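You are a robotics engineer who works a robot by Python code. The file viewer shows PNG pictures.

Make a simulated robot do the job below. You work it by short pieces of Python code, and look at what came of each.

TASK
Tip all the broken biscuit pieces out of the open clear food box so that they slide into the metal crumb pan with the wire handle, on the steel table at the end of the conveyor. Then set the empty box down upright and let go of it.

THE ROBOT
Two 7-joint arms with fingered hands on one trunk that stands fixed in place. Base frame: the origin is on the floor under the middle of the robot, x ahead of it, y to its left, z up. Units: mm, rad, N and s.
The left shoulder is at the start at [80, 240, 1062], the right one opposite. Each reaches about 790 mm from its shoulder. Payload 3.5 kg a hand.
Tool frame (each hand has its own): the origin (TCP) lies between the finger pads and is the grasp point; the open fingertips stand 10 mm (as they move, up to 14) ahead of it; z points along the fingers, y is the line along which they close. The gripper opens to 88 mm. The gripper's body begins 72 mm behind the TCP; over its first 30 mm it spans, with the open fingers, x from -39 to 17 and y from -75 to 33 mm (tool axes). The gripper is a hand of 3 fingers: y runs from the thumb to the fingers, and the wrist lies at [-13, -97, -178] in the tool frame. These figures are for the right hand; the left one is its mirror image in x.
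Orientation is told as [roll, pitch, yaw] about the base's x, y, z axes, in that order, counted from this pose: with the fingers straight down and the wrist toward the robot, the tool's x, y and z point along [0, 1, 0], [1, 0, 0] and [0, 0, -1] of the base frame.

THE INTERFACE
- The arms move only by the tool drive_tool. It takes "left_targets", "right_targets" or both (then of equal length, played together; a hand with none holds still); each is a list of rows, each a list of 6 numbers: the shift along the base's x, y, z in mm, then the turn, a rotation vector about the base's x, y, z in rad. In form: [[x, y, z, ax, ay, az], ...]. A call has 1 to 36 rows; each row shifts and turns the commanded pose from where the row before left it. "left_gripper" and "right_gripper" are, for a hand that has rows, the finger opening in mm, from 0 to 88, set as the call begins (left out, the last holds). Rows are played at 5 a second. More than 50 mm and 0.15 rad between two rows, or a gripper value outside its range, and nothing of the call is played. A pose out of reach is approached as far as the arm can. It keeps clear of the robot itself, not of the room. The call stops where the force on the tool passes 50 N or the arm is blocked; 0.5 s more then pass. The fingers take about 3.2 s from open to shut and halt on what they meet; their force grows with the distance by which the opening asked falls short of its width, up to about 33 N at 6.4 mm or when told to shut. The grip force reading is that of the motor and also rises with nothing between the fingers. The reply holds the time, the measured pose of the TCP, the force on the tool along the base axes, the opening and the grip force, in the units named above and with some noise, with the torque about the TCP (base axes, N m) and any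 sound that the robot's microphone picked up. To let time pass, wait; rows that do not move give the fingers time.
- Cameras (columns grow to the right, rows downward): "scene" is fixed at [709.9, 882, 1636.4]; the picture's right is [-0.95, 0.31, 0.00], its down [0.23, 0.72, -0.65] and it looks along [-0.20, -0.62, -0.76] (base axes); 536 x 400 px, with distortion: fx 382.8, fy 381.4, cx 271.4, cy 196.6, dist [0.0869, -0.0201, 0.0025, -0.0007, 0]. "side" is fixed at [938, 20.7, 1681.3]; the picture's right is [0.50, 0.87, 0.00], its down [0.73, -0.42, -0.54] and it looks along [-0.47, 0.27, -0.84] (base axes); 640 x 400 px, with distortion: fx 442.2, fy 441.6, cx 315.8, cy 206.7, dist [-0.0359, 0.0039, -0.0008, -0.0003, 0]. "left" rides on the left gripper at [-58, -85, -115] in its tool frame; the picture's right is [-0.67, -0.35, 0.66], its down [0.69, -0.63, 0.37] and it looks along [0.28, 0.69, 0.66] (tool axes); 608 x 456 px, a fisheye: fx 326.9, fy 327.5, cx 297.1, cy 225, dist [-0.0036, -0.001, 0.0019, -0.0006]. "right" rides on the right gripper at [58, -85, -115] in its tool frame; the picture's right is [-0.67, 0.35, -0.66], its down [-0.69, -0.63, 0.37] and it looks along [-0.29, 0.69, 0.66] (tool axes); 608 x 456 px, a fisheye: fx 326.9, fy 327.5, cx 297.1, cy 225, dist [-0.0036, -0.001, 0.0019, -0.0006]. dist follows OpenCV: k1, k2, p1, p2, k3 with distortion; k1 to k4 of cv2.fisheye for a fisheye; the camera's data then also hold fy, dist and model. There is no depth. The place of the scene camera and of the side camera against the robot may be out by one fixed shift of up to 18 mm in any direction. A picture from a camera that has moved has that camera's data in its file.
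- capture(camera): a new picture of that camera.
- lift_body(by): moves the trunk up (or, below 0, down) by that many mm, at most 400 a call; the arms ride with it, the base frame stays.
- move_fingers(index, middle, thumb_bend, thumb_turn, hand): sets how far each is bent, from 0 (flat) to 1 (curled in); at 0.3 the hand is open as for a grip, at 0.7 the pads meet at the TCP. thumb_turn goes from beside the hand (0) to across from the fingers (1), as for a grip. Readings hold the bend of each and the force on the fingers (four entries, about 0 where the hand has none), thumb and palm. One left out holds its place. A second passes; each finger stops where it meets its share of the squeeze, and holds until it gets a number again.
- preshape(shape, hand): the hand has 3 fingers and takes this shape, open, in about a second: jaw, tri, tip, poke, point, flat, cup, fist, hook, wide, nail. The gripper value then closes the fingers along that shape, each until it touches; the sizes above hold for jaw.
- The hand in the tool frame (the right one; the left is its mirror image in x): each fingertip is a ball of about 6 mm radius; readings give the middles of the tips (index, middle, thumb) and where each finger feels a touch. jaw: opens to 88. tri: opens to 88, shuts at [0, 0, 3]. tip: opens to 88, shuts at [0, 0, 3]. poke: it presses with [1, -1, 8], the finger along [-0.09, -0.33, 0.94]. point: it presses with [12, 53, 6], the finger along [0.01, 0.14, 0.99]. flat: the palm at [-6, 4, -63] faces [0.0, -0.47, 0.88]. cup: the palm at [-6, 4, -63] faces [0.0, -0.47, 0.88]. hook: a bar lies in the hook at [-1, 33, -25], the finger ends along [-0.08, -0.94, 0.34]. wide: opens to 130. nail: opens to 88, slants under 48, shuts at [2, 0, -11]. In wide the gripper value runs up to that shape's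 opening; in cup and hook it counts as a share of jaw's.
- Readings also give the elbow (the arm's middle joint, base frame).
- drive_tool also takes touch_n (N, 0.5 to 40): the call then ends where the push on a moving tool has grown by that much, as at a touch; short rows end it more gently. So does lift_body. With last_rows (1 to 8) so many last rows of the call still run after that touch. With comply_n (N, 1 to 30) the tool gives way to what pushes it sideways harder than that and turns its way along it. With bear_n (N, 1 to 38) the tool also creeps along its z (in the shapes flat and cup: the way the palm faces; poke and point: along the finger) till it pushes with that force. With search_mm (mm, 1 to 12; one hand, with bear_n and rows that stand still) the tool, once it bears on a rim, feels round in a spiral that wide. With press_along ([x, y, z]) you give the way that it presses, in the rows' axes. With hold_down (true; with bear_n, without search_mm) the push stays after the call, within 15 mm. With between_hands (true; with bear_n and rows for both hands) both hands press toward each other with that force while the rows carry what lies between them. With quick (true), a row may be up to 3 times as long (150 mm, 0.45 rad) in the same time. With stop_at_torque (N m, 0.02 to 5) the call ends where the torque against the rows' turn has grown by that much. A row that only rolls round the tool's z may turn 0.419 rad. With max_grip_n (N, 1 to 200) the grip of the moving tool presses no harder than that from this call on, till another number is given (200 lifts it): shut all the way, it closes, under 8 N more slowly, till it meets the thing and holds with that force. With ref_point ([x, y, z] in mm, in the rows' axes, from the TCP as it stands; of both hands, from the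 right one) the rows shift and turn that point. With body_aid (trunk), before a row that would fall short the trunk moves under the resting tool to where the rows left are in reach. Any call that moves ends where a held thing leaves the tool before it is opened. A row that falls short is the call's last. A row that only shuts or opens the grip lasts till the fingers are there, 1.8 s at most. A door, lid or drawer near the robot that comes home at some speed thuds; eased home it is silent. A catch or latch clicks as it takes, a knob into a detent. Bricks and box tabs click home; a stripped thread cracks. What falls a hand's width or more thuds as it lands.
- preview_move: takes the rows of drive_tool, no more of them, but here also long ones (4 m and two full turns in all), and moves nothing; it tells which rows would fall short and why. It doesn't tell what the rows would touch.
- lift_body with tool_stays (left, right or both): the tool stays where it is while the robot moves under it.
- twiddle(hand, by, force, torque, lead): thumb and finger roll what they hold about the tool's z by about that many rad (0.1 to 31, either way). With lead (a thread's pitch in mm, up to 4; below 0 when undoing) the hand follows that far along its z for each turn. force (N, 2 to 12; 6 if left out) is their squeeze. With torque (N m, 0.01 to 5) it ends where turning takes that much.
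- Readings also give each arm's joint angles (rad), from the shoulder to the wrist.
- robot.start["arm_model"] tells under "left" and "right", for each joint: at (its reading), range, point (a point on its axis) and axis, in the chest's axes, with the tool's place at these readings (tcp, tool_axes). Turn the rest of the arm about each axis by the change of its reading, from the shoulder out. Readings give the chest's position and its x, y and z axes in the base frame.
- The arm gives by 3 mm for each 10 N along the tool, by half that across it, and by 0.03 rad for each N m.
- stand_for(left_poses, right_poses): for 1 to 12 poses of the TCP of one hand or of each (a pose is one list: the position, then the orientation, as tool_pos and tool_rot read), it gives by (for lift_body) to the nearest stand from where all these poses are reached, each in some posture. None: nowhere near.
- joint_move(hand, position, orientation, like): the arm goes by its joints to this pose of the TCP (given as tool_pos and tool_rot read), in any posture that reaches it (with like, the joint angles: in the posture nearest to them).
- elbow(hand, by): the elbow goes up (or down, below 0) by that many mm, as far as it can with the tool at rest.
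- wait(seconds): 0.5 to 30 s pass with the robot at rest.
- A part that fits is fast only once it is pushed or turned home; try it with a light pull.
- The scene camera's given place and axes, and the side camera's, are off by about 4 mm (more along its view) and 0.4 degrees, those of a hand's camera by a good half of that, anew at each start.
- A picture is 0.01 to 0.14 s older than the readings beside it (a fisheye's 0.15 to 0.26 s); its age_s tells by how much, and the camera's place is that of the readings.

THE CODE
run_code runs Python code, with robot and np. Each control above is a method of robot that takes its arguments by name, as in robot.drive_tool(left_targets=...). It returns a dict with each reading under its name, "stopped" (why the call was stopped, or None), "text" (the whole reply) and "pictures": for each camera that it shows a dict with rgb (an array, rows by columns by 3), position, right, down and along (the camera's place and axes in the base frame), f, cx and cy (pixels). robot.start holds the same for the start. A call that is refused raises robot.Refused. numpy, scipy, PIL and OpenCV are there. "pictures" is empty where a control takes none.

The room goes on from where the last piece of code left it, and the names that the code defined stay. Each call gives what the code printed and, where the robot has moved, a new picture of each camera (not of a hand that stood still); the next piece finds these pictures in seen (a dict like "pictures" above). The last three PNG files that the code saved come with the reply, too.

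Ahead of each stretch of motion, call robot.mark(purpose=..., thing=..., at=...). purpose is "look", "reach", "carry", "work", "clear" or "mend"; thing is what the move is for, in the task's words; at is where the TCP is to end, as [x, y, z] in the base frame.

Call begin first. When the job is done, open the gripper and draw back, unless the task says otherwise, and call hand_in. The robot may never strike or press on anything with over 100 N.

Request:
begin()

```text
The code runs in /workdir/runs/start0.
time_s: 0.0
left_tool_pos: [388.2, 404.4, 1149.0]
left_tool_rot: [-0.001, -0.002, 0.0]
left_force: [0.2, 0.6, 0.5]
left_moment: [0.02, -0.03, 0.03]
left_gripper_width: 87.6
left_grip_force: 0.0
left_shape: jaw
left_bend: [0.3, 0.3, 0.3, 0.97]
left_finger forces: [0.0, 0.0, 0.1, 0.1, 0.1, 0.0]
left_fingertips: [[-5.1, 49.2, 2.0], [9.1, 50.0, 3.1], [0.2, -49.6, 0.7]]
left_joint angles: [-0.035, 1.747, 1.133, 1.932, 2.485, -2.129, 1.255]
left_elbow: [111.1, 532.8, 1139.3]
right_tool_pos: [404.2, 17.8, 1150.1]
right_tool_rot: [0.001, 0.002, -0.001]
right_force: [0.1, 0.0, 0.7]
right_moment: [0.01, 0.02, 0.01]
right_gripper_width: 87.4
right_grip_force: 0.1
right_shape: jaw
right_bend: [0.3, 0.3, 0.3, 0.97]
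right_finger forces: [0.0, 0.1, 0.0, 0.0, 0.0, 0.0]
right_fingertips: [[4.9, 48.4, 2.1], [-9.5, 50.1, 3.0], [-0.2, -50.4, 0.3]]
right_joint angles: [2.693, 0.845, -1.527, 1.894, -1.859, 1.775, -2.094]
right_elbow: [276.9, -279.2, 1336.9]
trunk travel left (down, up): [-153.0, 301.0]
chest position: [43.4, 0.9, 1071.5]
chest axes: [[0.9708, -0.0006, -0.2399], [0.0002, 1.0, -0.0015], [0.2399, 0.0014, 0.9708]]
at 0 s; pictures: scene, right, left, side
```

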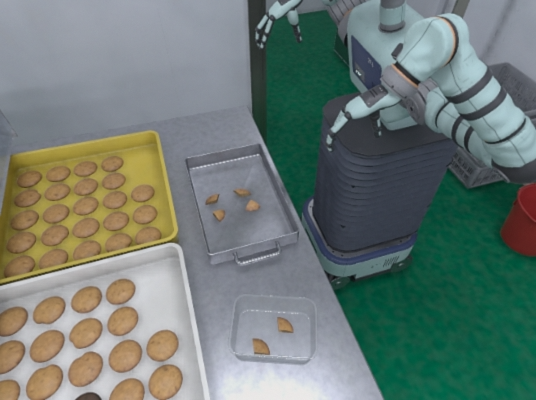

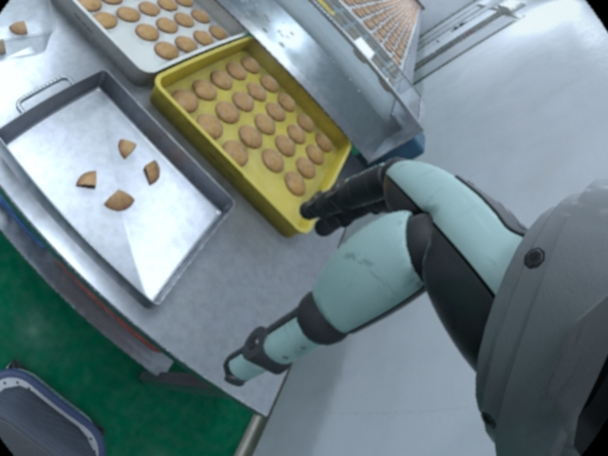

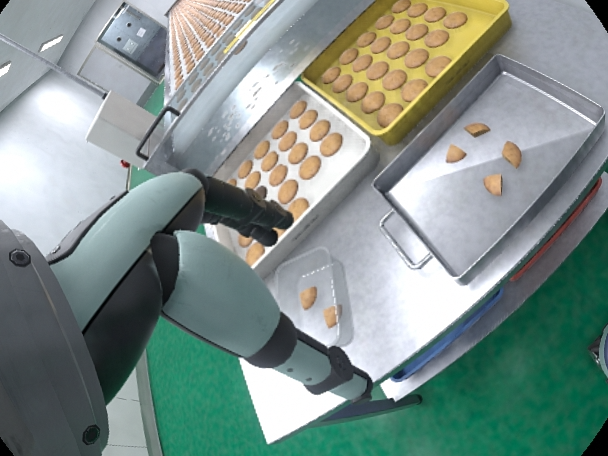

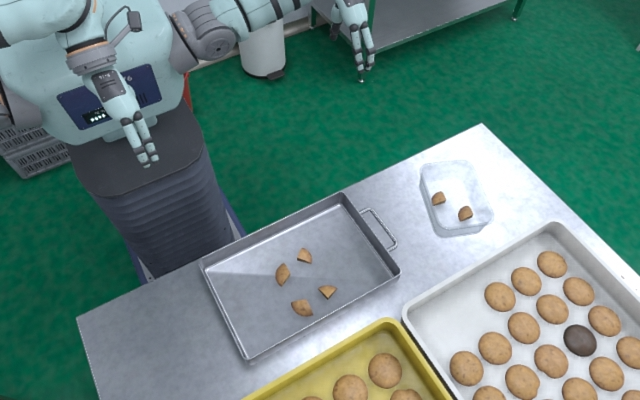

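```python
from PIL import Image
import cv2
P=robot.start['pictures']
for k,v in P.items():
    print(k,{a:(b if a!='rgb' else b.shape) for a,b in v.items()})
print({k:v for k,v in robot.start.items() if k not in('pictures','text')})
def crop(p,box,s,name):
    im=Image.fromarray(p['rgb']).crop(box).resize(((box[2]-box[0])*s,(box[3]-box[1])*s),Image.BICUBIC); im.save(name)
crop(P['scene'],(215,275,335,385),8,'a.png')
crop(P['side'],(400,145,510,250),8,'b.png')
crop(P['left'],(260,230,380,370),7,'c.png')
```

```text
scene {'position': array([ 709.9,  882. , 1636.4]), 'right': array([-0.9523,  0.3051,  0.    ]), 'down': array([ 0.232 ,  0.7243, -0.6493]), 'along': array([-0.1981, -0.6183, -0.7606]), 'f': 382.8, 'cx': 271.4, 'cy': 196.6, 'fy': 381.4, 'dist': array([ 0.0869, -0.0201,  0.0025, -0.0007,  0.    ]), 'model': 'radial', 'age_s': 0.095, 'rgb': (400, 536, 3)}
right {'position': array([ 320.7,   78.4, 1263.1]), 'right': array([ 0.3504, -0.6706,  0.6539]), 'down': array([-0.6308, -0.685 , -0.3646]), 'along': array([ 0.6924, -0.2848, -0.663 ]), 'f': 326.9, 'cx': 297.1, 'cy': 225.0, 'fy': 327.5, 'dist': array([-0.0036, -0.001 ,  0.0019, -0.0006]), 'model': 'fisheye', 'age_s': 0.195, 'rgb': (456, 608, 3)}
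left {'position': array([ 302.8,  347.4, 1265. ]), 'right': array([-0.3497, -0.6708, -0.654 ]), 'down': array([-0.6293,  0.6854, -0.3665]), 'along': array([ 0.6941,  0.2833, -0.6618]), 'f': 326.9, 'cx': 297.1, 'cy': 225.0, 'fy': 327.5, 'dist': array([-0.0036, -0.001 ,  0.0019, -0.0006]), 'model': 'fisheye', 'age_s': 0.236, 'rgb': (456, 608, 3)}
side {'position': array([ 938. ,   20.7, 1681.3]), 'right': array([0.4998, 0.8661, 0.    ]), 'down': array([ 0.7298, -0.4211, -0.5386]), 'along': array([-0.4665,  0.2692, -0.8426]), 'f': 442.2, 'cx': 315.8, 'cy': 206.7, 'fy': 441.6, 'dist': array([-0.0359,  0.0039, -0.0008, -0.0003,  0.    ]), 'model': 'radial', 'age_s': 0.112, 'rgb': (400, 640, 3)}
{'stopped': None, 'time_s': 0.0, 'left_tool_pos': [388.2, 404.4, 1149.0], 'left_tool_rot': [-0.001, -0.002, 0.0], 'left_force': [0.2, 0.6, 0.5], 'left_moment': [0.02, -0.03, 0.03], 'left_gripper_width': 87.6, 'left_grip_force': 0.0, 'left_shape': 'jaw', 'left_bend': [0.3, 0.3, 0.3, 0.97], 'left_finger forces': [0.0, 0.0, 0.1, 0.1, 0.1, 0.0], 'left_fingertips': [[-5.1, 49.2, 2.0], [9.1, 50.0, 3.1], [0.2, -49.6, 0.7]], 'left_joint angles': [-0.035, 1.747, 1.133, 1.932, 2.485, -2.129, 1.255], 'left_elbow': [111.1, 532.8, 1139.3], 'right_tool_pos': [404.2, 17.8, 1150.1], 'right_tool_rot': [0.001, 0.002, -0.001], 'right_force': [0.1, 0.0, 0.7], 'right_moment': [0.01, 0.02, 0.01], 'right_gripper_width': 87.4, 'right_grip_force': 0.1, 'right_shape': 'jaw', 'right_bend': [0.3, 0.3, 0.3, 0.97], 'right_finger forces': [0.0, 0.1, 0.0, 0.0, 0.0, 0.0], 'right_fingertips': [[4.9, 48.4, 2.1], [-9.5, 50.1, 3.0], [-0.2, -50.4, 0.3]], 'right_joint angles': [2.693, 0.845, -1.527, 1.894, -1.859, 1.775, -2.094], 'right_elbow': [276.9, -279.2, 1336.9], 'trunk travel left (down, up)': [-153.0, 301.0], 'chest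 position': [43.4, 0.9, 1071.5], 'chest axes': [[0.9708, -0.0006, -0.2399], [0.0002, 1.0, -0.0015], [0.2399, 0.0014, 0.9708]], 'arm_model': {'left': {'at': [-0.03508, 1.74777, 1.13324, 1.93243, 2.485, -2.12913, 1.25472], 'range': [[-1.15192, 2.96706], [-0.40143, 2.56563], [-2.56563, 2.56563], [0.03491, 2.51327], [-2.86234, 2.86234], [-2.86234, 2.86234], [-3.00197, 3.00197]], 'point': [[36.7, 171.4, 0.9], [36.0, 238.8, 1.0], [35.5, 327.7, 17.1], [47.5, 530.6, 79.8], [90.9, 510.4, 163.0], [173.5, 414.4, 310.4], [216.3, 414.5, 275.8]], 'axis': [[0.0012, -0.9549, -0.2969], [0.9995, 0.0108, -0.0307], [0.0052, -0.9841, -0.1775], [0.8917, 0.0849, -0.4446], [-0.4251, 0.494, -0.7584], [-0.9063, -0.2685, -0.3263], [-0.7777, -0.0018, 0.6287]], 'slides': [False, False, False, False, False, False, False], 'tcp': [310.6, 402.1, 161.4], 'tool_axes': [[-0.0002, 1.0, 0.0026], [0.9701, -0.0004, 0.2427], [0.2427, 0.0026, -0.9701]]}, 'right': {'at': [2.69374, 0.84456, -1.52769, 1.89351, -1.8593, 1.775, -2.09387], 'range': [[-1.15192, 2.96706], [-0.40143, 2.56563], [-2.56563, 2.56563], [0.03491, 2.51327], [-2.86234, 2.86234], [-2.86234, 2.86234], [-3.00197, 3.00197]], 'point': [[36.8, -174.6, 0.4], [45.4, -230.9, 36.5], [78.6, -255.1, 116.9], [161.5, -284.0, 310.8], [178.5, -191.5, 329.7], [189.8, 1.9, 314.1], [232.5, 2.1, 279.5]], 'axis': [[-0.0005, -0.9558, 0.2941], [0.9026, -0.127, -0.4113], [0.3679, -0.2683, 0.8903], [-0.9114, 0.0857, 0.4025], [0.058, 0.9951, -0.0804], [-0.0845, 0.4352, -0.8964], [0.7766, 0.0025, -0.63]], 'slides': [False, False, False, False, False, False, False], 'tcp': [326.7, 15.2, 164.9], 'tool_axes': [[-0.0008, 1.0, 0.003], [0.9705, 0.0, 0.241], [0.241, 0.0031, -0.9705]]}}}
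at 0 s; pictures: a.png, b.png, c.png
```

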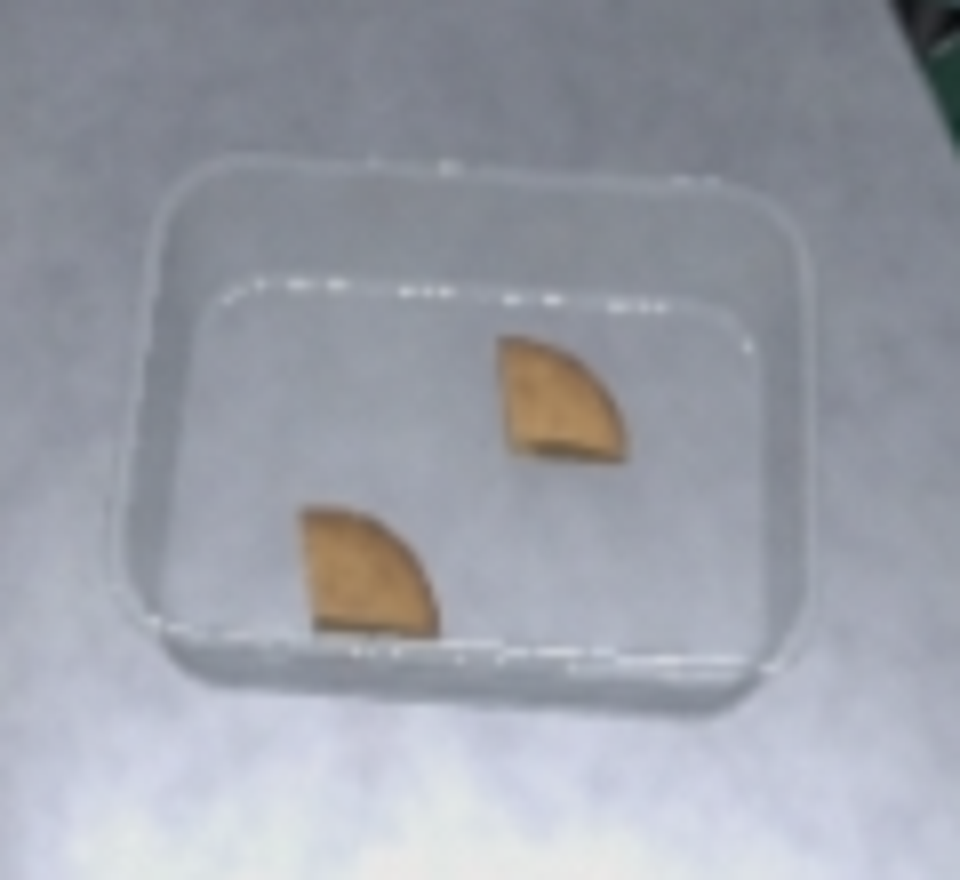

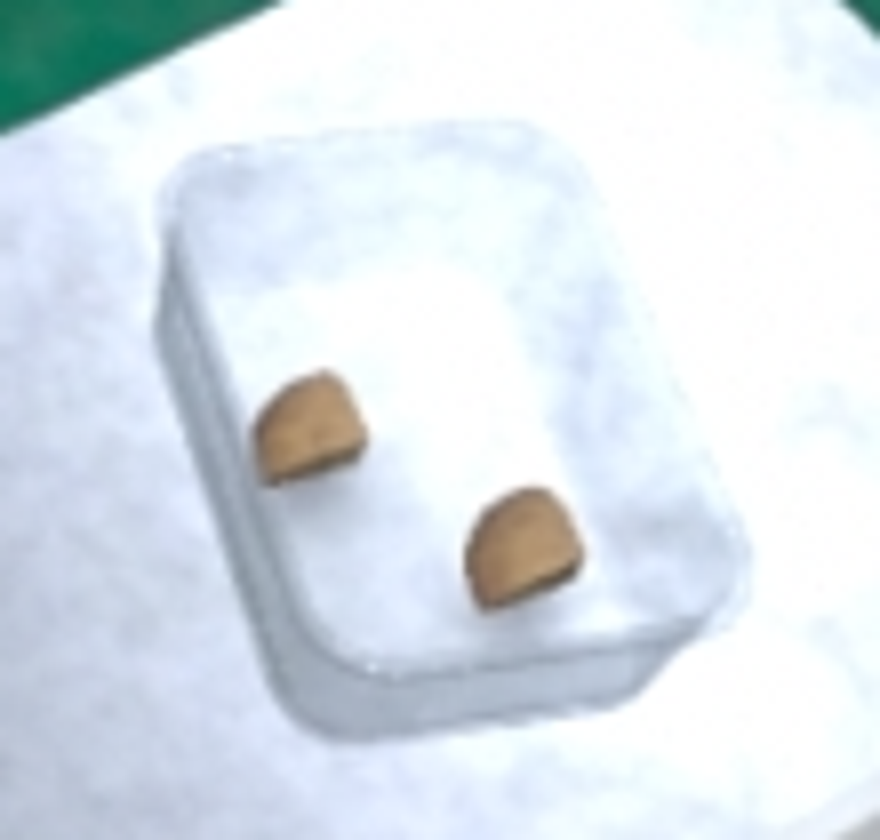

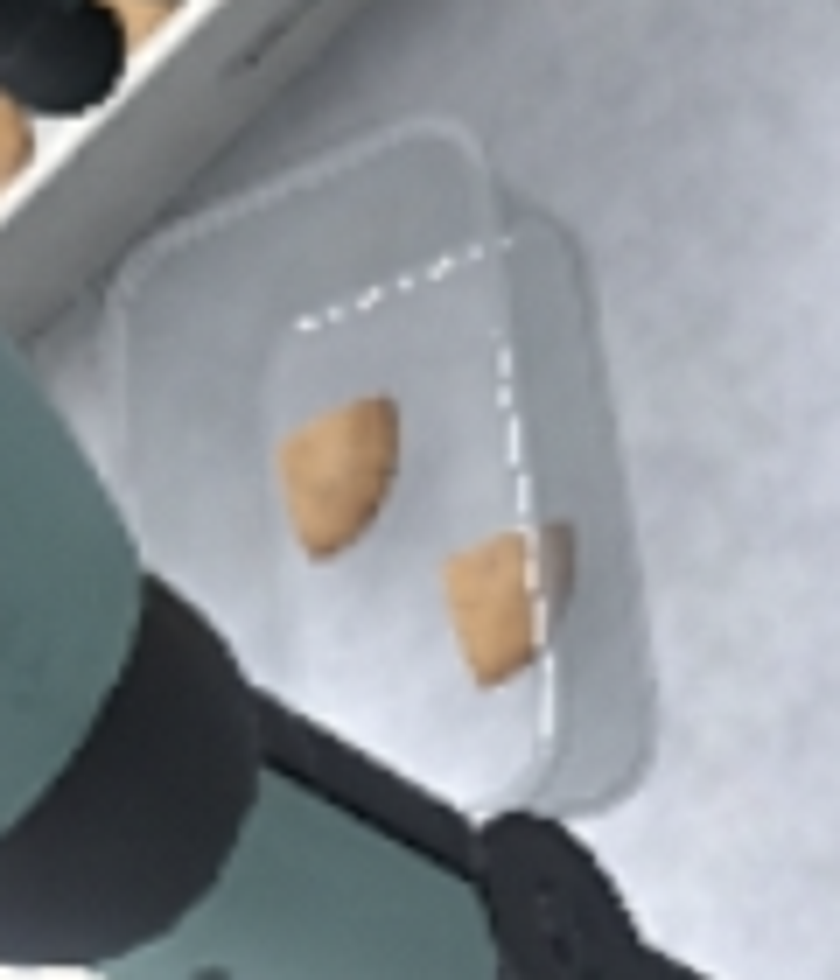

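```python
def Kmat(p): return np.array([[p['f'],0,p['cx']],[0,p.get('fy',p['f']),p['cy']],[0,0,1.]])
def Rm(p):
    R=np.stack([p['right'],p['down'],p['along']],1); U,S,Vt=np.linalg.svd(R); return U@Vt
def ray(p,uv):
    a=np.array(uv,float).reshape(1,1,2)
    if p['model']=='fisheye': n=cv2.fisheye.undistortPoints(a,Kmat(p),np.array(p['dist']))
    else: n=cv2.undistortPoints(a,Kmat(p),np.array(p['dist']))
    d=Rm(p)@np.array([n[0,0,0],n[0,0,1],1]); return np.array(p['position'],float),d/np.linalg.norm(d)
def proj(p,X):
    X=np.atleast_2d(np.array(X,float)); c=((X-p['position'])@Rm(p)).reshape(-1,1,3)
    if p['model']=='fisheye': u,_=cv2.fisheye.projectPoints(c,np.zeros(3),np.zeros(3),Kmat(p),np.array(p['dist']))
    else: u,_=cv2.projectPoints(c,np.zeros(3),np.zeros(3),Kmat(p),np.array(p['dist']))
    return u.reshape(-1,2)
def tri(obs):
    A=np.zeros((3,3));b=np.zeros(3)
    for p,uv in obs:
        o,d=ray(p,uv);M=np.eye(3)-np.outer(d,d);A+=M;b+=M@o
    X=np.linalg.solve(A,b)
    return X.round(1),[ (proj(p,X)[0]-uv).round(1).tolist() for p,uv in obs]
def onz(p,uv,z):
    o,d=ray(p,uv); return o+d*(z-o[2])/d[2]
def blobs(p,minA=25):
    im=p['rgb'].astype(float); m=((im[...,0]-im[...,2])>28)&((im[...,0]-im[...,1])>12)
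    n,l,s,c=cv2.connectedComponentsWithStats(m.astype(np.uint8))
    return [(c[i].round(1),s[i,4]) for i in range(1,n) if s[i,4]>minA]
def near(p,uv):
    b=blobs(p); return min(b,key=lambda x:np.linalg.norm(x[0]-uv))[0]
pts={'b1':{'scene':(284,325),'side':(438,198),'left':(331,316),'right':(18,28)},
'b2':{'scene':(260,346),'side':(465,213),'left':(308,297)},
'p1':{'scene':(252,206),'side':(304,256),'left':(493,184),'right':(88,180)},
'p2':{'scene':(241,192),'side':(282,274),'left':(512,153),'right':(119,200)},
'p3':{'scene':(212,199),'side':(302,307),'left':(477,129),'right':(152,172)},
'p4':{'scene':(218,214),'side':(327,291),'left':(455,153),'right':(126,147)}}
for k,v in pts.items():
    o=[(P[c],near(P[c],uv)) for c,uv in v.items()]
    print(k,[x[1] for x in o]); print(tri(o)); print('  fixed',tri(o[:2]))
    if len(o)==4: print('  hands',tri(o[2:]))
crop(P['scene'],(170,130,320,280),6,'a.png')
crop(P['side'],(190,180,410,370),5,'b.png')
crop(P['left'],(360,40,608,300),4,'c.png')
```

```text
b1 [array([284.1, 325.3]), array([438.4, 197.9]), array([330. , 316.1]), array([18.3, 27.7])]
(array([585.9, 566.7, 815.1]), [[-2.7, -2.5], [3.1, 0.2], [-5.2, -12.2], [-15.0, 8.4]])
  fixed (array([578.5, 568.5, 802.7]), [[0.6, -0.5], [0.5, 0.5]])
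  hands (array([598. , 575.7, 804.1]), [[-7.8, -13.2], [-12.0, 8.2]])
b2 [array([259.9, 346.7]), array([464.9, 213. ]), array([307.8, 297. ])]
(array([639.5, 598.6, 796.6]), [[2.3, 1.3], [-0.4, 0.1], [-0.2, -2.8]])
  fixed (array([642.8, 596. , 802.4]), [[0.4, -0.3], [0.4, 0.3]])
p1 [array([252. , 205.5]), array([304.3, 255.4]), array([493.3, 183.7]), array([ 87.2, 179. ])]
(array([548.1, 219.2, 795.7]), [[2.3, 1.1], [1.2, 0.2], [0.0, -3.7], [1.2, 0.6]])
  fixed (array([551.7, 216.4, 801.2]), [[0.8, -0.6], [0.8, 1.0]])
  hands (array([548. , 222.5, 790.7]), [[-0.7, -0.7], [-0.7, 0.8]])
p2 [array([241.6, 191.8]), array([282.1, 274. ]), array([511.6, 153.6]), array([119. , 200.5])]
(array([562.7, 157.3, 793.1]), [[2.1, 0.9], [1.8, 0.2], [-0.5, -3.6], [1.1, 1.7]])
  fixed (array([565.3, 154. , 797.1]), [[0.9, -0.6], [0.9, 1.1]])
  hands (array([561.8, 160.8, 790.5]), [[-1.1, -1.1], [-1.1, 1.2]])
p3 [array([212.1, 198.7]), array([301.7, 307.3]), array([476.3, 128.3]), array([152., 171.])]
(array([649.5, 157.2, 792.5]), [[2.3, 1.0], [1.6, 0.3], [-0.7, -2.7], [1.6, 1.4]])
  fixed (array([652.3, 154.4, 797.7]), [[0.9, -0.6], [1.0, 1.2]])
  hands (array([646.6, 160.6, 792.7]), [[-0.8, -0.8], [-0.8, 0.9]])
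p4 [array([219.1, 214.3]), array([327.3, 290.2]), array([454.5, 153.5]), array([125.8, 147.1])]
(array([643.7, 221.4, 795.1]), [[2.2, 1.2], [1.1, 0.1], [-0.2, -2.8], [1.4, 0.6]])
  fixed (array([646.7, 218.8, 800.7]), [[0.8, -0.5], [0.8, 0.9]])
  hands (array([642.7, 224.4, 792.4]), [[-0.5, -0.5], [-0.5, 0.6]])
at 0 s; pictures: a.png, b.png, c.png
```

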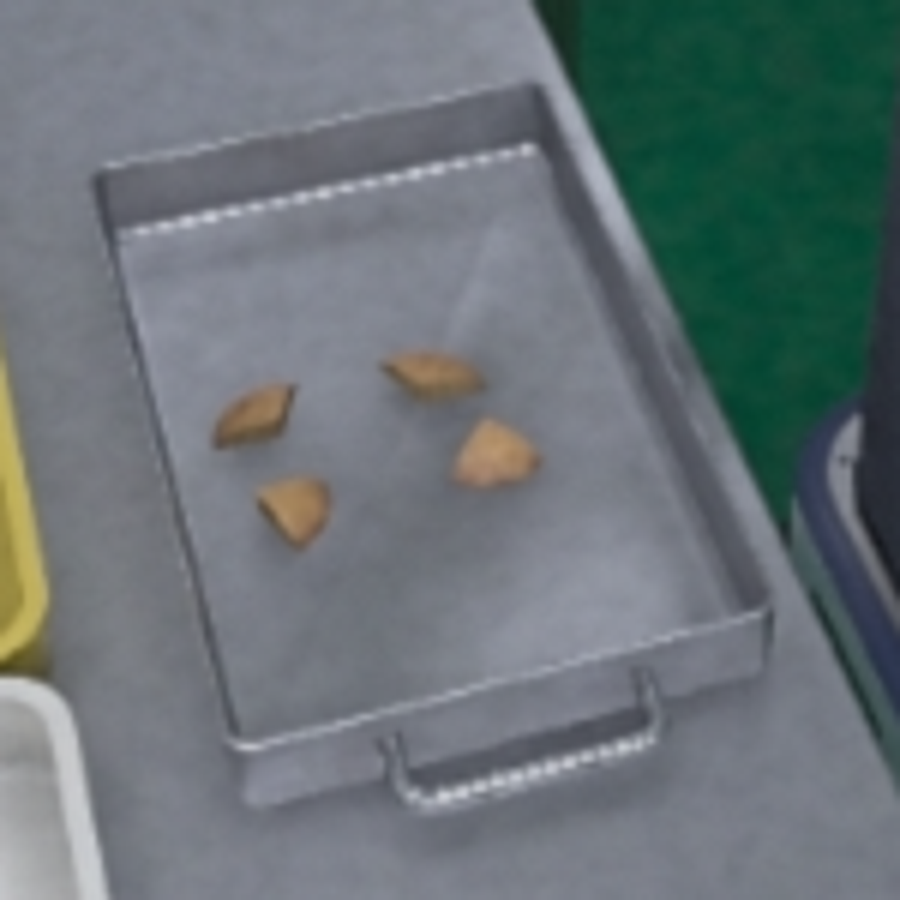

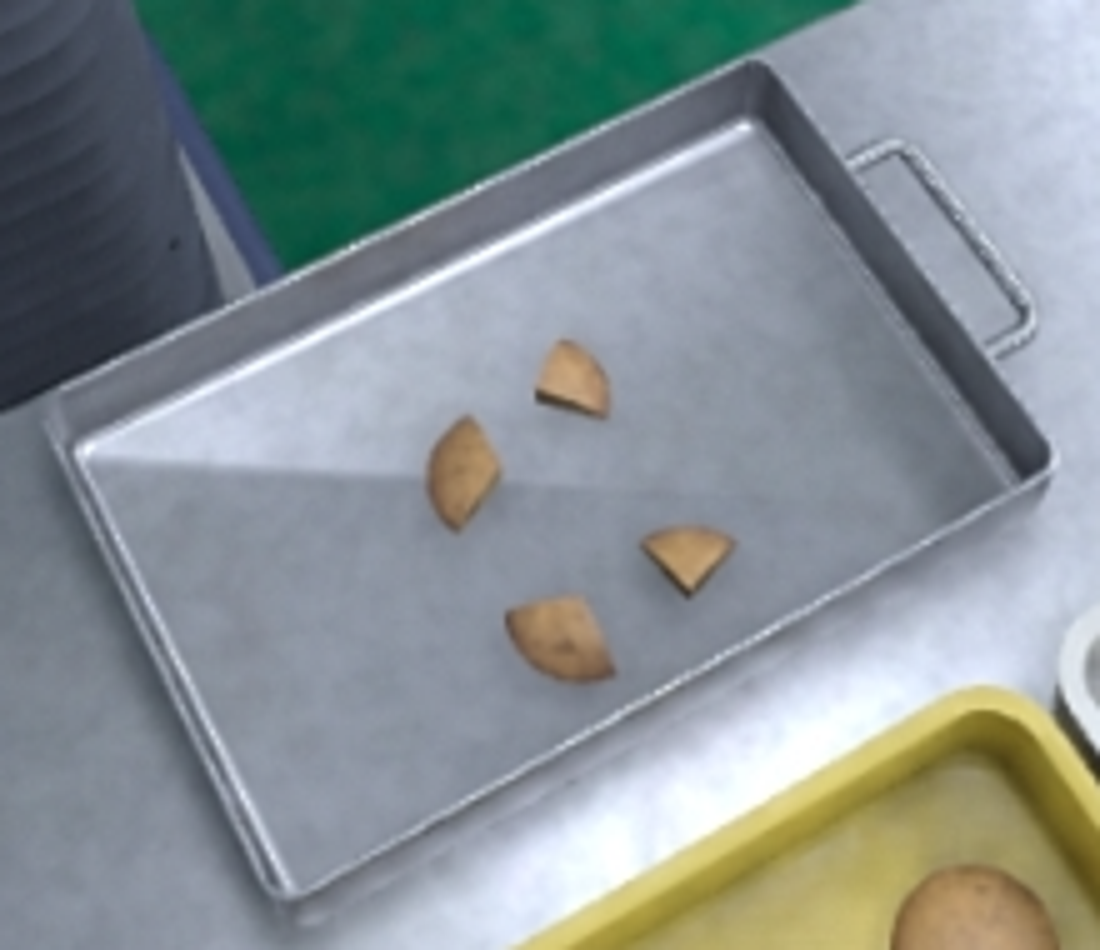

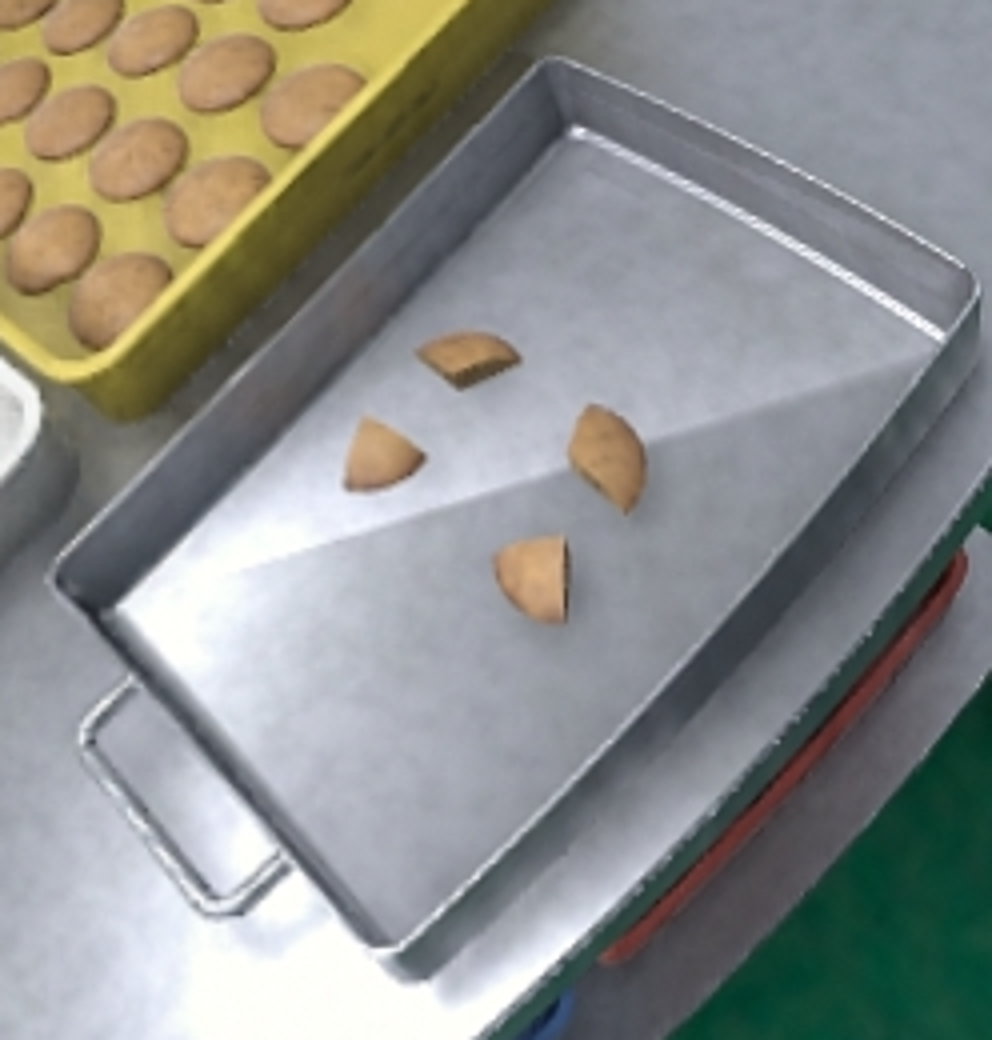

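```python
def avgcap(cam,n=8):
    ps=[robot.capture(camera=cam) for i in range(n)]
    ps=[q['pictures'][cam] for q in ps]
    p=dict(ps[-1]); p['rgb']=np.mean([q['rgb'].astype(float) for q in ps],0).round().astype(np.uint8)
    for k in('position','right','down','along'): p[k]=np.mean([q[k] for q in ps],0)
    return p
A={c:avgcap(c) for c in('scene','side','left','right')}
for c in A: print(c,A[c]['position'],A[c]['along'])
def grid(p,box,s,step=10,enh=False):
    im=p['rgb'][box[1]:box[3],box[0]:box[2]].astype(float)
    if enh:
        lo,hi=enh; im=np.clip((im-lo)/(hi-lo),0,1)*255
    im=cv2.resize(im.astype(np.uint8),None,fx=s,fy=s,interpolation=cv2.INTER_CUBIC)
    return np.ascontiguousarray(im)
def mark(im,box,s,uvs,col=(255,0,0),r=3):
    for u in np.atleast_2d(uvs):
        cv2.circle(im,(int((u[0]-box[0]+.5)*s),int((u[1]-box[1]+.5)*s)),r,col,-1)
from scipy.spatial.transform import Rotation as Rot
R0=np.array([[0,1,0],[1,0,0],[0,0,-1.]]).T
def toolR(rpy): return Rot.from_euler('xyz',rpy).as_matrix()@R0
S=robot.start
tips={h:np.array(S[h+'_tool_pos'])+np.array(S[h+'_fingertips'])@toolR(S[h+'_tool_rot']).T for h in('left','right')}
print(tips)
ims=[]
for c,box,h in(('scene',(310,100,390,160),'left'),('scene',(240,0,320,60),'right'),('side',(325,35,405,95),'left'),('side',(105,120,185,180),'right')):
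    im=grid(A[c],box,8); mark(im,box,8,proj(A[c],tips[h])); ims.append(im); print(c,h,proj(A[c],tips[h]).round(1))
Image.fromarray(np.vstack([np.hstack(ims[:2]),np.hstack(ims[2:])])).save('a.png')
crop(A['right'],(0,0,280,320),3,'b.png')
```

```text
scene [ 709.9  882.  1636.4] [-0.1981 -0.6183 -0.7606]
side [ 938.    20.7 1681.3] [-0.4665  0.2692 -0.8426]
left [ 302.8  347.4 1265. ] [ 0.6941  0.2833 -0.6618]
right [ 320.7   78.4 1263.1] [ 0.6924 -0.2848 -0.663 ]
{'left': array([[ 437.4038914 ,  399.29800255, 1147.10350492],
       [ 438.20611819,  413.49689545, 1145.9909077 ],
       [ 338.6014996 ,  404.5992999 , 1148.20060182]]), 'right': array([[ 452.6005909 ,   22.65369939, 1147.9081053 ],
       [ 454.28435877,    8.25291563, 1146.99030759],
       [ 353.7993259 ,   17.65070069, 1149.90060068]])}
scene left [[330.8 146.4]
 [333.4 151.8]
 [379.7 137. ]]
scene right [[264.4  49.3]
 [262.1  46.9]
 [301.3  41.3]]
side left [[359.4  73.8]
 [366.2  71.9]
 [333.2  41.8]]
side right [[159.  162.6]
 [150.5 167.4]
 [135.9 122. ]]
at 0 s; pictures: a.png, b.png
```

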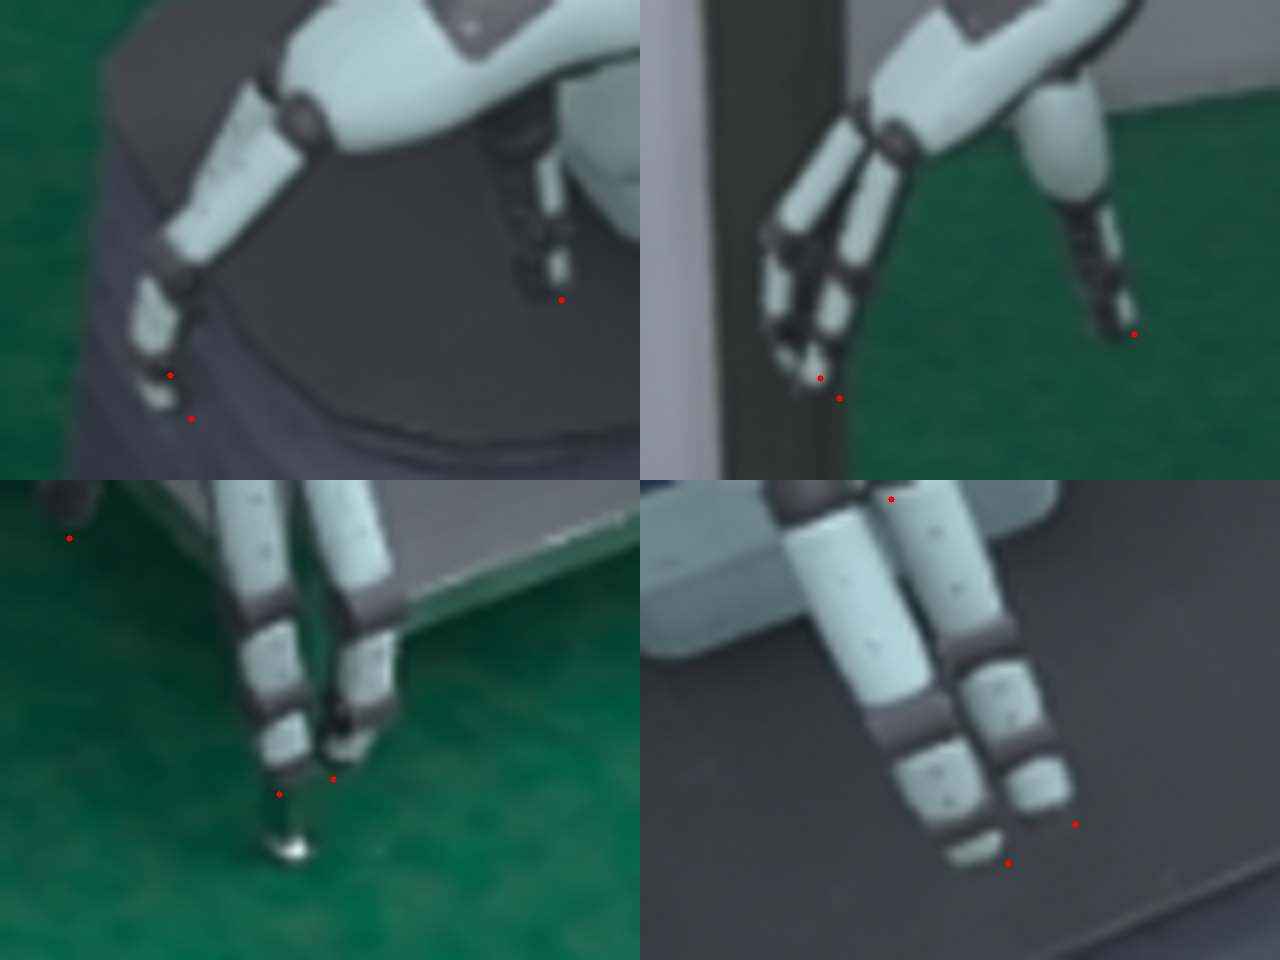

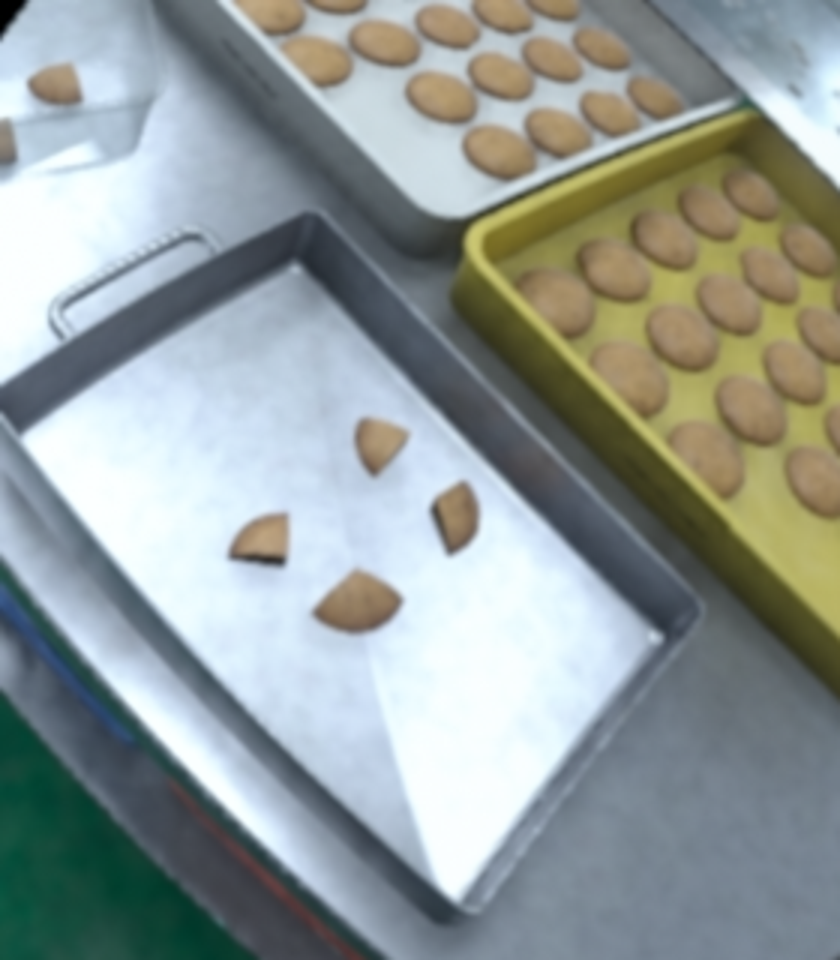

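```python
from scipy.optimize import least_squares
def cu(box,s,x,y): return np.array([box[0]+x/s-.5,box[1]+y/s-.5])
obs={}
for k,v in pts.items():
    obs[k]={c:near(A[c],uv) for c,uv in v.items() if not(k=='b1' and c in('right','left'))}
obs['b2']['right']=near(A['right'],(18,28))
sc=lambda x,y:cu((170,130),6,x,y); si=lambda x,y:cu((190,180),5,x,y); le=lambda x,y:cu((360,40),4,x,y); ri=lambda x,y:cu((0,0),3,x,y)
obs['c+-']={'scene':sc(100,172),'side':si(282,900),'left':le(550,59),'right':ri(702,607)}
obs['c--']={'scene':sc(537,82),'side':si(47,398),'left':le(977,283),'right':ri(470,912)}
obs['c-+']={'scene':sc(770,608),'side':si(760,60),'left':le(390,955)}
obs['c++']={'scene':sc(241,748),'side':si(1053,468),'left':le(52,578),'right':ri(313,209)}
fix=[('scene',tips['left'][1],cu((310,100),8,165,398)),('scene',tips['left'][2],cu((310,100),8,535,282)),
('scene',tips['right'][0],cu((240,0),8,174,378)),('scene',tips['right'][2],cu((240,0),8,472,320)),
('side',tips['left'][0],cu((325,35),8,290,285)),('side',tips['left'][1],cu((325,35),8,345,268)),('side',tips['left'][2],cu((325,35),8,70,28)),
('side',tips['right'][0],cu((105,120),8,402,320)),('side',tips['right'][1],cu((105,120),8,335,360))]
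cams=['scene','side','left','right']; names=list(obs)
X0=np.array([tri([(A[c],u) for c,u in obs[k].items()])[0] for k in names])
def adj(p,d):
    q=dict(p); q['position']=p['position']+d[:3]; R=Rot.from_rotvec(d[3:]).as_matrix()@Rm(p); q['right'],q['down'],q['along']=R.T; return q
def unpack(x):
    D={c:x[3+6*i:9+6*i].copy() for i,c in enumerate(cams)}
    for c in('scene','side'): D[c][:3]+=x[:3]
    return D,x[27:].reshape(-1,3)
def res(x):
    D,X=unpack(x); C={c:adj(A[c],D[c]) for c in cams}; r=list(x[:3]/9)
    for i,c in enumerate(cams):
        s=(3,0.005) if i<2 else (1.6,0.003)
        r+=list(x[3+6*i:6+6*i]/s[0])+list(x[6+6*i:9+6*i]/s[1])
    for k,Xk in zip(names,X):
        for c,u in obs[k].items(): r+=list((proj(C[c],Xk)[0]-u)/0.5)
    for c,Xk,u in fix: r+=list((proj(C[c],Xk)[0]-u)/0.8)
    return np.array(r)
sol=least_squares(res,np.r_[np.zeros(27),X0.ravel()],x_scale='jac')
D,X=unpack(sol.x); C={c:adj(A[c],D[c]) for c in cams}
print(sol.cost,{c:D[c].round(4) for c in D})
for k,Xk in zip(names,X): print(k,Xk.round(1),[(proj(C[c],Xk)[0]-u).round(1).tolist() for c,u in obs[k].items()])
print('table corner +y',tri([(C['side'],(482,123)),(C['left'],(268,443))]))
print('table corner -y',tri([(C['side'],(77,317)),(C['scene'],(246,106)),(C['right'],(268,416))]))
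Image.fromarray(grid(A['scene'],(220,280,330,375),9,enh=(110,220))).save('a.png')
Image.fromarray(grid(A['side'],(405,150,505,245),9,enh=(170,255))).save('b.png')
Image.fromarray(grid(A['left'],(265,235,365,355),8,enh=(100,230))).save('c.png')
```

```text
28.73785918020726 {'scene': array([-5.4836e+00,  5.3244e+00, -4.5055e+00, -0.0000e+00,  1.5000e-03,
        1.2000e-03]), 'side': array([-8.60850e+00,  4.71360e+00, -1.24042e+01,  2.20000e-03,
       -6.20000e-03,  3.90000e-03]), 'left': array([ 1.8068e+00, -1.1079e+00, -9.8780e-01, -3.2000e-03, -2.0000e-04,
        0.0000e+00]), 'right': array([-2.5426e+00, -2.3973e+00,  1.8649e+00, -5.0000e-04,  1.8000e-03,
       -1.7000e-03])}
b1 [572.7 571.7 792.3] [[0.0, -0.0], [0.0, 0.0]]
b2 [637.6 599.2 791.7] [[-0.3, -0.1], [0.0, 0.3], [0.5, 0.1], [-0.5, -0.6]]
p1 [547.2 220.  791.7] [[0.3, 0.2], [0.0, 0.1], [0.2, -0.1], [0.1, -0.2]]
p2 [561.6 158.1 789.9] [[0.1, -0.1], [0.4, 0.1], [-0.2, -0.3], [-0.3, 0.4]]
p3 [647.8 158.3 790.4] [[0.3, -0.2], [-0.0, 0.1], [-0.3, 0.0], [-0.0, 0.2]]
p4 [642.3 222.2 792.5] [[0.3, 0.1], [-0.1, 0.2], [0.0, -0.0], [0.0, -0.2]]
c+- [696.1  15.  831. ] [[-1.2, 0.6], [0.1, -1.0], [-0.0, 0.5], [0.9, 0.5]]
c-- [464.4  15.5 832.3] [[0.4, -0.1], [0.0, 0.3], [0.0, -0.1], [-0.1, -0.1]]
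c-+ [463.7 363.6 828.5] [[0.5, -0.4], [-0.4, 0.6], [-0.4, 0.1]]
c++ [695.5 365.  829.4] [[-0.6, 0.2], [0.4, -0.7], [0.4, -0.3], [-0.1, 0.2]]
table corner +y (array([432.8, 835.9, 780.3]), [[-0.3, 0.3], [-0.5, 0.2]])
table corner -y (array([ 435.3, -256.9,  778.7]), [[-0.1, 0.9], [0.1, -0.8], [-1.7, -0.4]])
at 0 s; pictures: a.png, b.png, c.png
```

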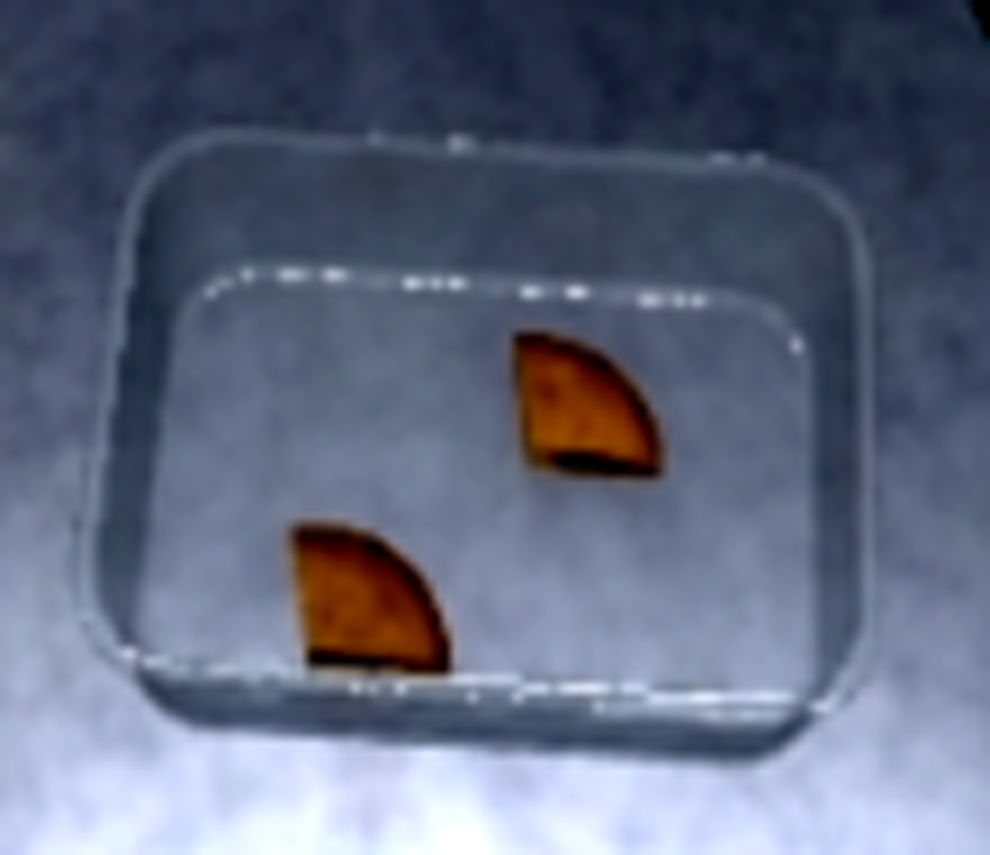

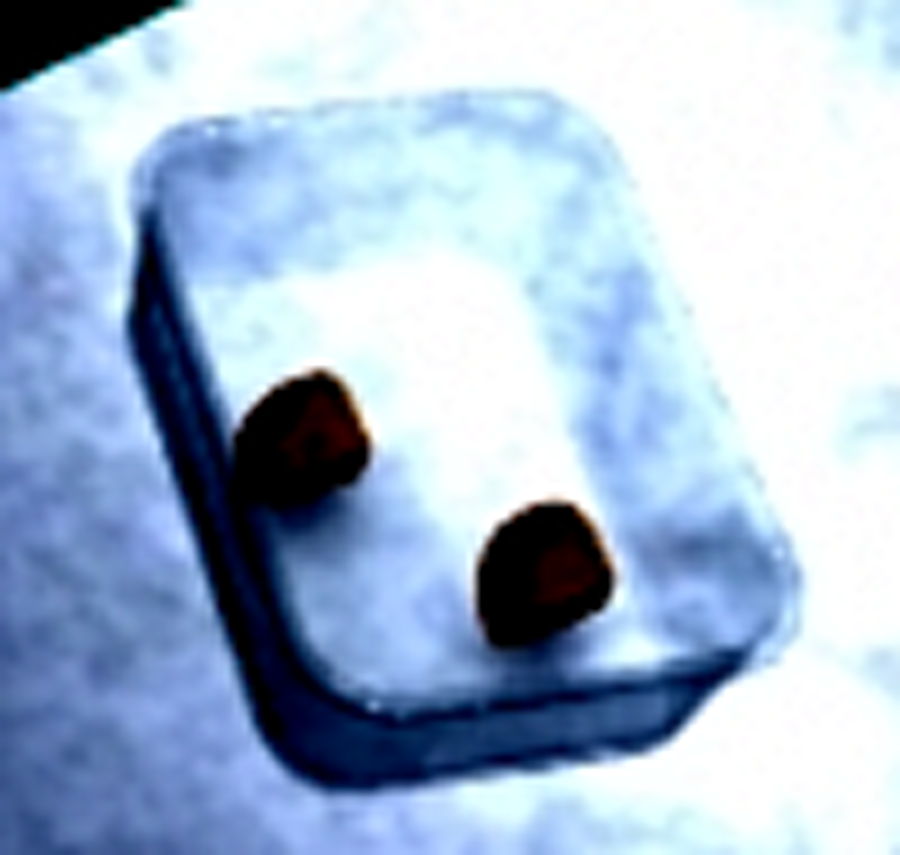

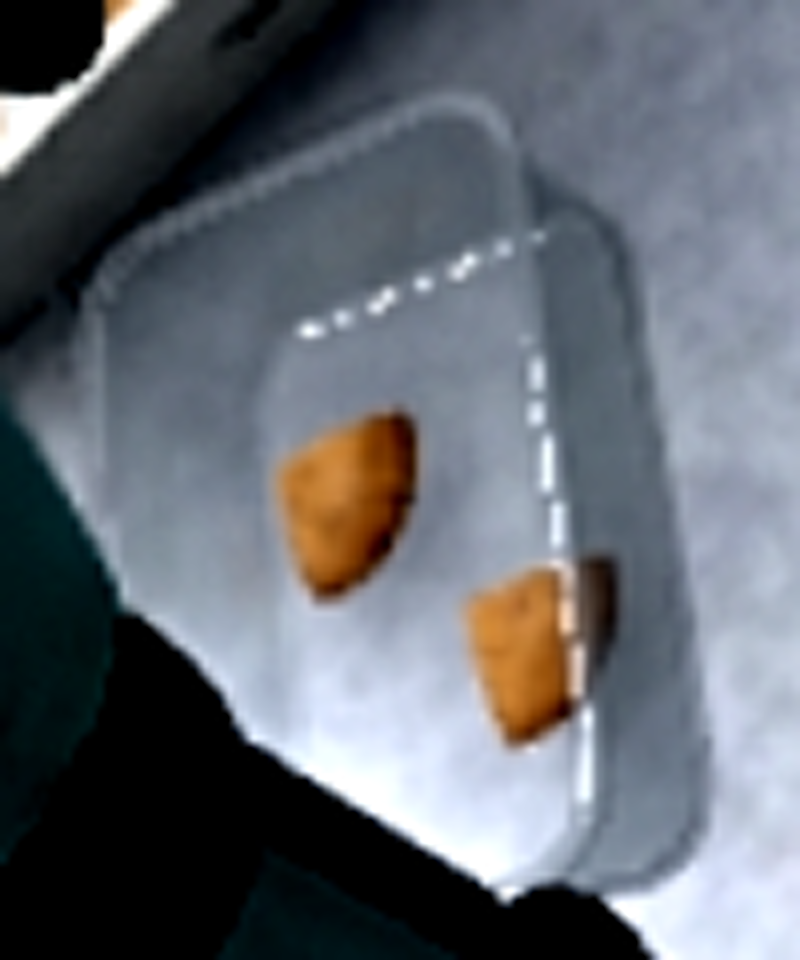

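```python
rim={'scene':[cu((220,280),9,*p) for p in[(250,128),(400,135),(600,147),(750,157),(830,195),(872,270),(873,450),(872,620),(830,710),(700,710),(450,697),(220,680),(110,648),(78,580),(98,400),(120,230),(170,150)]],
'side':[cu((405,150),9,*p) for p in[(200,120),(350,102),(520,88),(600,125),(660,260),(730,420),(800,570),(780,650),(600,690),(430,718),(330,695),(280,620),(200,400),(130,200),(150,145)]],
'left':[cu((265,235),8,*p) for p in[(450,90),(300,150),(150,225),(85,310),(88,450),(505,125),(535,250),(560,450),(590,700),(595,820),(550,885)]]}
bot={'scene':[cu((220,280),9,*p) for p in[(220,730),(450,745),(720,762),(785,740),(160,705),(320,270),(560,286),(690,294),(815,450),(817,600),(160,420),(140,600)]],
'side':[cu((405,150),9,*p) for p in[(130,330),(190,530),(260,735),(330,790),(500,773),(640,752),(300,275),(420,255),(545,370),(575,460)]],
'left':[cu((265,235),8,*p) for p in[(590,208),(635,270),(675,500),(712,750),(695,860),(630,895),(262,420),(280,680)]]}
def sdf(xy,c,th,a,b,r):
    R=np.array([[np.cos(th),-np.sin(th)],[np.sin(th),np.cos(th)]]); q=np.abs((xy-c)@R)-[a-r,b-r]
    return np.linalg.norm(np.maximum(q,0))+min(max(q),0)-r
def res2(x):
    r=[]
    for c in rim:
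        for u in rim[c]: r.append(sdf(onz(C[c],u,x[3])[:2],x[:2],x[2],*x[4:7]))
        for u in bot[c]: r.append(sdf(onz(C[c],u,x[10])[:2],x[:2],x[2],*x[7:10]))
    return r
s2=least_squares(res2,[600,590,-0.35,840,85,60,20,75,50,15,781]); bx=s2.x; print(bx.round(3),np.std(s2.fun)); print(np.round(s2.fun,1))
# white tray near edge
print('white tray rim',[onz(C['scene'],u,z).round() for u in[(182,250),(210,395)] for z in (840,)],[onz(C['side'],u,840).round() for u in[(405,302),(550,223)]])
print('yellow',[onz(C['scene'],u,830).round() for u in[(157,132),(178,232)]],[onz(C['side'],u,830).round() for u in[(385,317),(245,398)]])
```

```text
[ 6.01183e+02  5.82738e+02 -3.67000e-01  8.43899e+02  9.03310e+01
  6.49870e+01  2.58600e+01  8.04160e+01  5.59050e+01  1.95130e+01
  7.85366e+02] 1.1722446986366863
[-0.1  0.2 -0.  -0.4 -2.8 -0.5 -1.2 -2.   1.4 -0.6 -0.  -0.7 -0.7 -0.6
 -0.2 -0.  -0.8  0.3  0.6  0.5 -1.   0.2 -0.1 -0.7 -0.8  0.1  0.1  1.3
  0.9  1.6  1.5  0.6  0.9 -0.6 -0.2  1.2 -0.3 -0.3  0.9  0.6  0.1  1.1
  1.7  1.4 -0.2  0.7  0.4 -0.9 -0.5 -0.7 -2.3 -0.6 -2.4 -4.  -0.2  0.3
 -0.4  0.  -0.8 -0.4  0.8 -0.2 -1.4  0.4  0.7  1.3 -0.5  0.1 -0.4  0.8
  1.3  2.3  4.2]
white tray rim [array([755., 340., 840.]), array([753., 670., 840.])] [array([754., 332., 840.]), array([767., 716., 840.])]
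yellow [array([ 760., -135.,  830.]), array([757., 276., 830.])] [array([758., 284., 830.]), array([757., -16., 830.])]
at 0 s; pictures: none, as the robot has not moved
```

```python
def RT(yaw,tilt,roll=0): return Rot.from_euler('xyz',[roll,tilt,yaw]).as_matrix()@R0
th=bx[2]; ub=np.array([np.cos(th),np.sin(th),0]); vb=np.array([-np.sin(th),np.cos(th),0]); cb=np.array([bx[0],bx[1],0])
yg=th+np.pi/2; tg=-0.11
G=cb-59.5*vb+[0,0,824]; RG=RT(yg,tg)
lip_t=RG.T@(cb+65*vb+[0,0,844]-G); print(G,lip_t)
def rows_between(poses):
    return [list(map(float,np.r_[b[0]-a[0],Rot.from_matrix(b[1]@a[1].T).as_rotvec()])) for a,b in zip(poses[:-1],poses[1:])]
cur=(np.array(S['left_tool_pos']),toolR(S['left_tool_rot']))
def lip_pose(L,yaw,t):
    R=RT(yaw,tg+np.radians(t)); return (np.array(L,float)-R@lip_t,R)
for yp in(1.57,1.8,2.0,2.2):
    ps=[cur,(G+[0,0,80],RG),(G,RG),(G+[0,0,90],RG),lip_pose([585,330,930],yp,0),lip_pose([585,300,880],yp,30),lip_pose([585,285,850],yp,60),lip_pose([585,275,825],yp,90),lip_pose([585,275,815],yp,110),lip_pose([585,275,815],yp,125),lip_pose([585,275,815],yp,140)]
    r=robot.preview_move(left_targets=rows_between(ps)); print(yp,r['text'] if isinstance(r,dict) else r)
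print([k for k in r])
```

```text
[579.81261719 527.20836128 824.        ] [ 9.3701999e-14  1.2594310e+02 -6.2117235e+00]
1.57 left hand would fall short: row 9, 10 (row 9: joint 5 at its end (1 is at the shoulder); short by 12.0 mm and 0.087 rad; the last pose is in reach with the trunk moved by -100.0 mm; with body_aid the robot looks for a place from which the rows are in reach)
left fingertips at the last pose, as now bent (base frame): [[588.0, 322.0, 878.0], [574.0, 321.0, 878.0], [583.0, 391.0, 949.0]]
1.8 every row is in reach
left fingertips at the last pose, as now bent (base frame): [[578.0, 322.0, 878.0], [565.0, 317.0, 878.0], [557.0, 388.0, 949.0]]
2.0 left hand would fall short: row 5, 6, 7, 8, 9, 10 (row 5: the arm would meet the robot's body; short by 6.0 mm and 0.122 rad; another posture of the arm reaches the last pose; with body_aid the robot looks for a place from which the rows are in reach)
left fingertips at the last pose, as now bent (base frame): [[569.0, 320.0, 878.0], [556.0, 313.0, 878.0], [535.0, 381.0, 949.0]]
2.2 left hand would fall short: row 4, 5, 6, 7, 8, 9, 10 (row 4: joint 7 at its end (1 is at the shoulder); short by 42.0 mm and 0.14 rad; another posture of the arm reaches the last pose; with body_aid the robot looks for a place from which the rows are in reach)
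left fingertips at the last pose, as now bent (base frame): [[560.0, 316.0, 878.0], [549.0, 307.0, 878.0], [515.0, 369.0, 949.0]]
['stopped', 'text', 'left hand would fall short', 'left fingertips at the last pose, as now bent (base frame)', 'pictures']
at 0 s; pictures: scene, side
```

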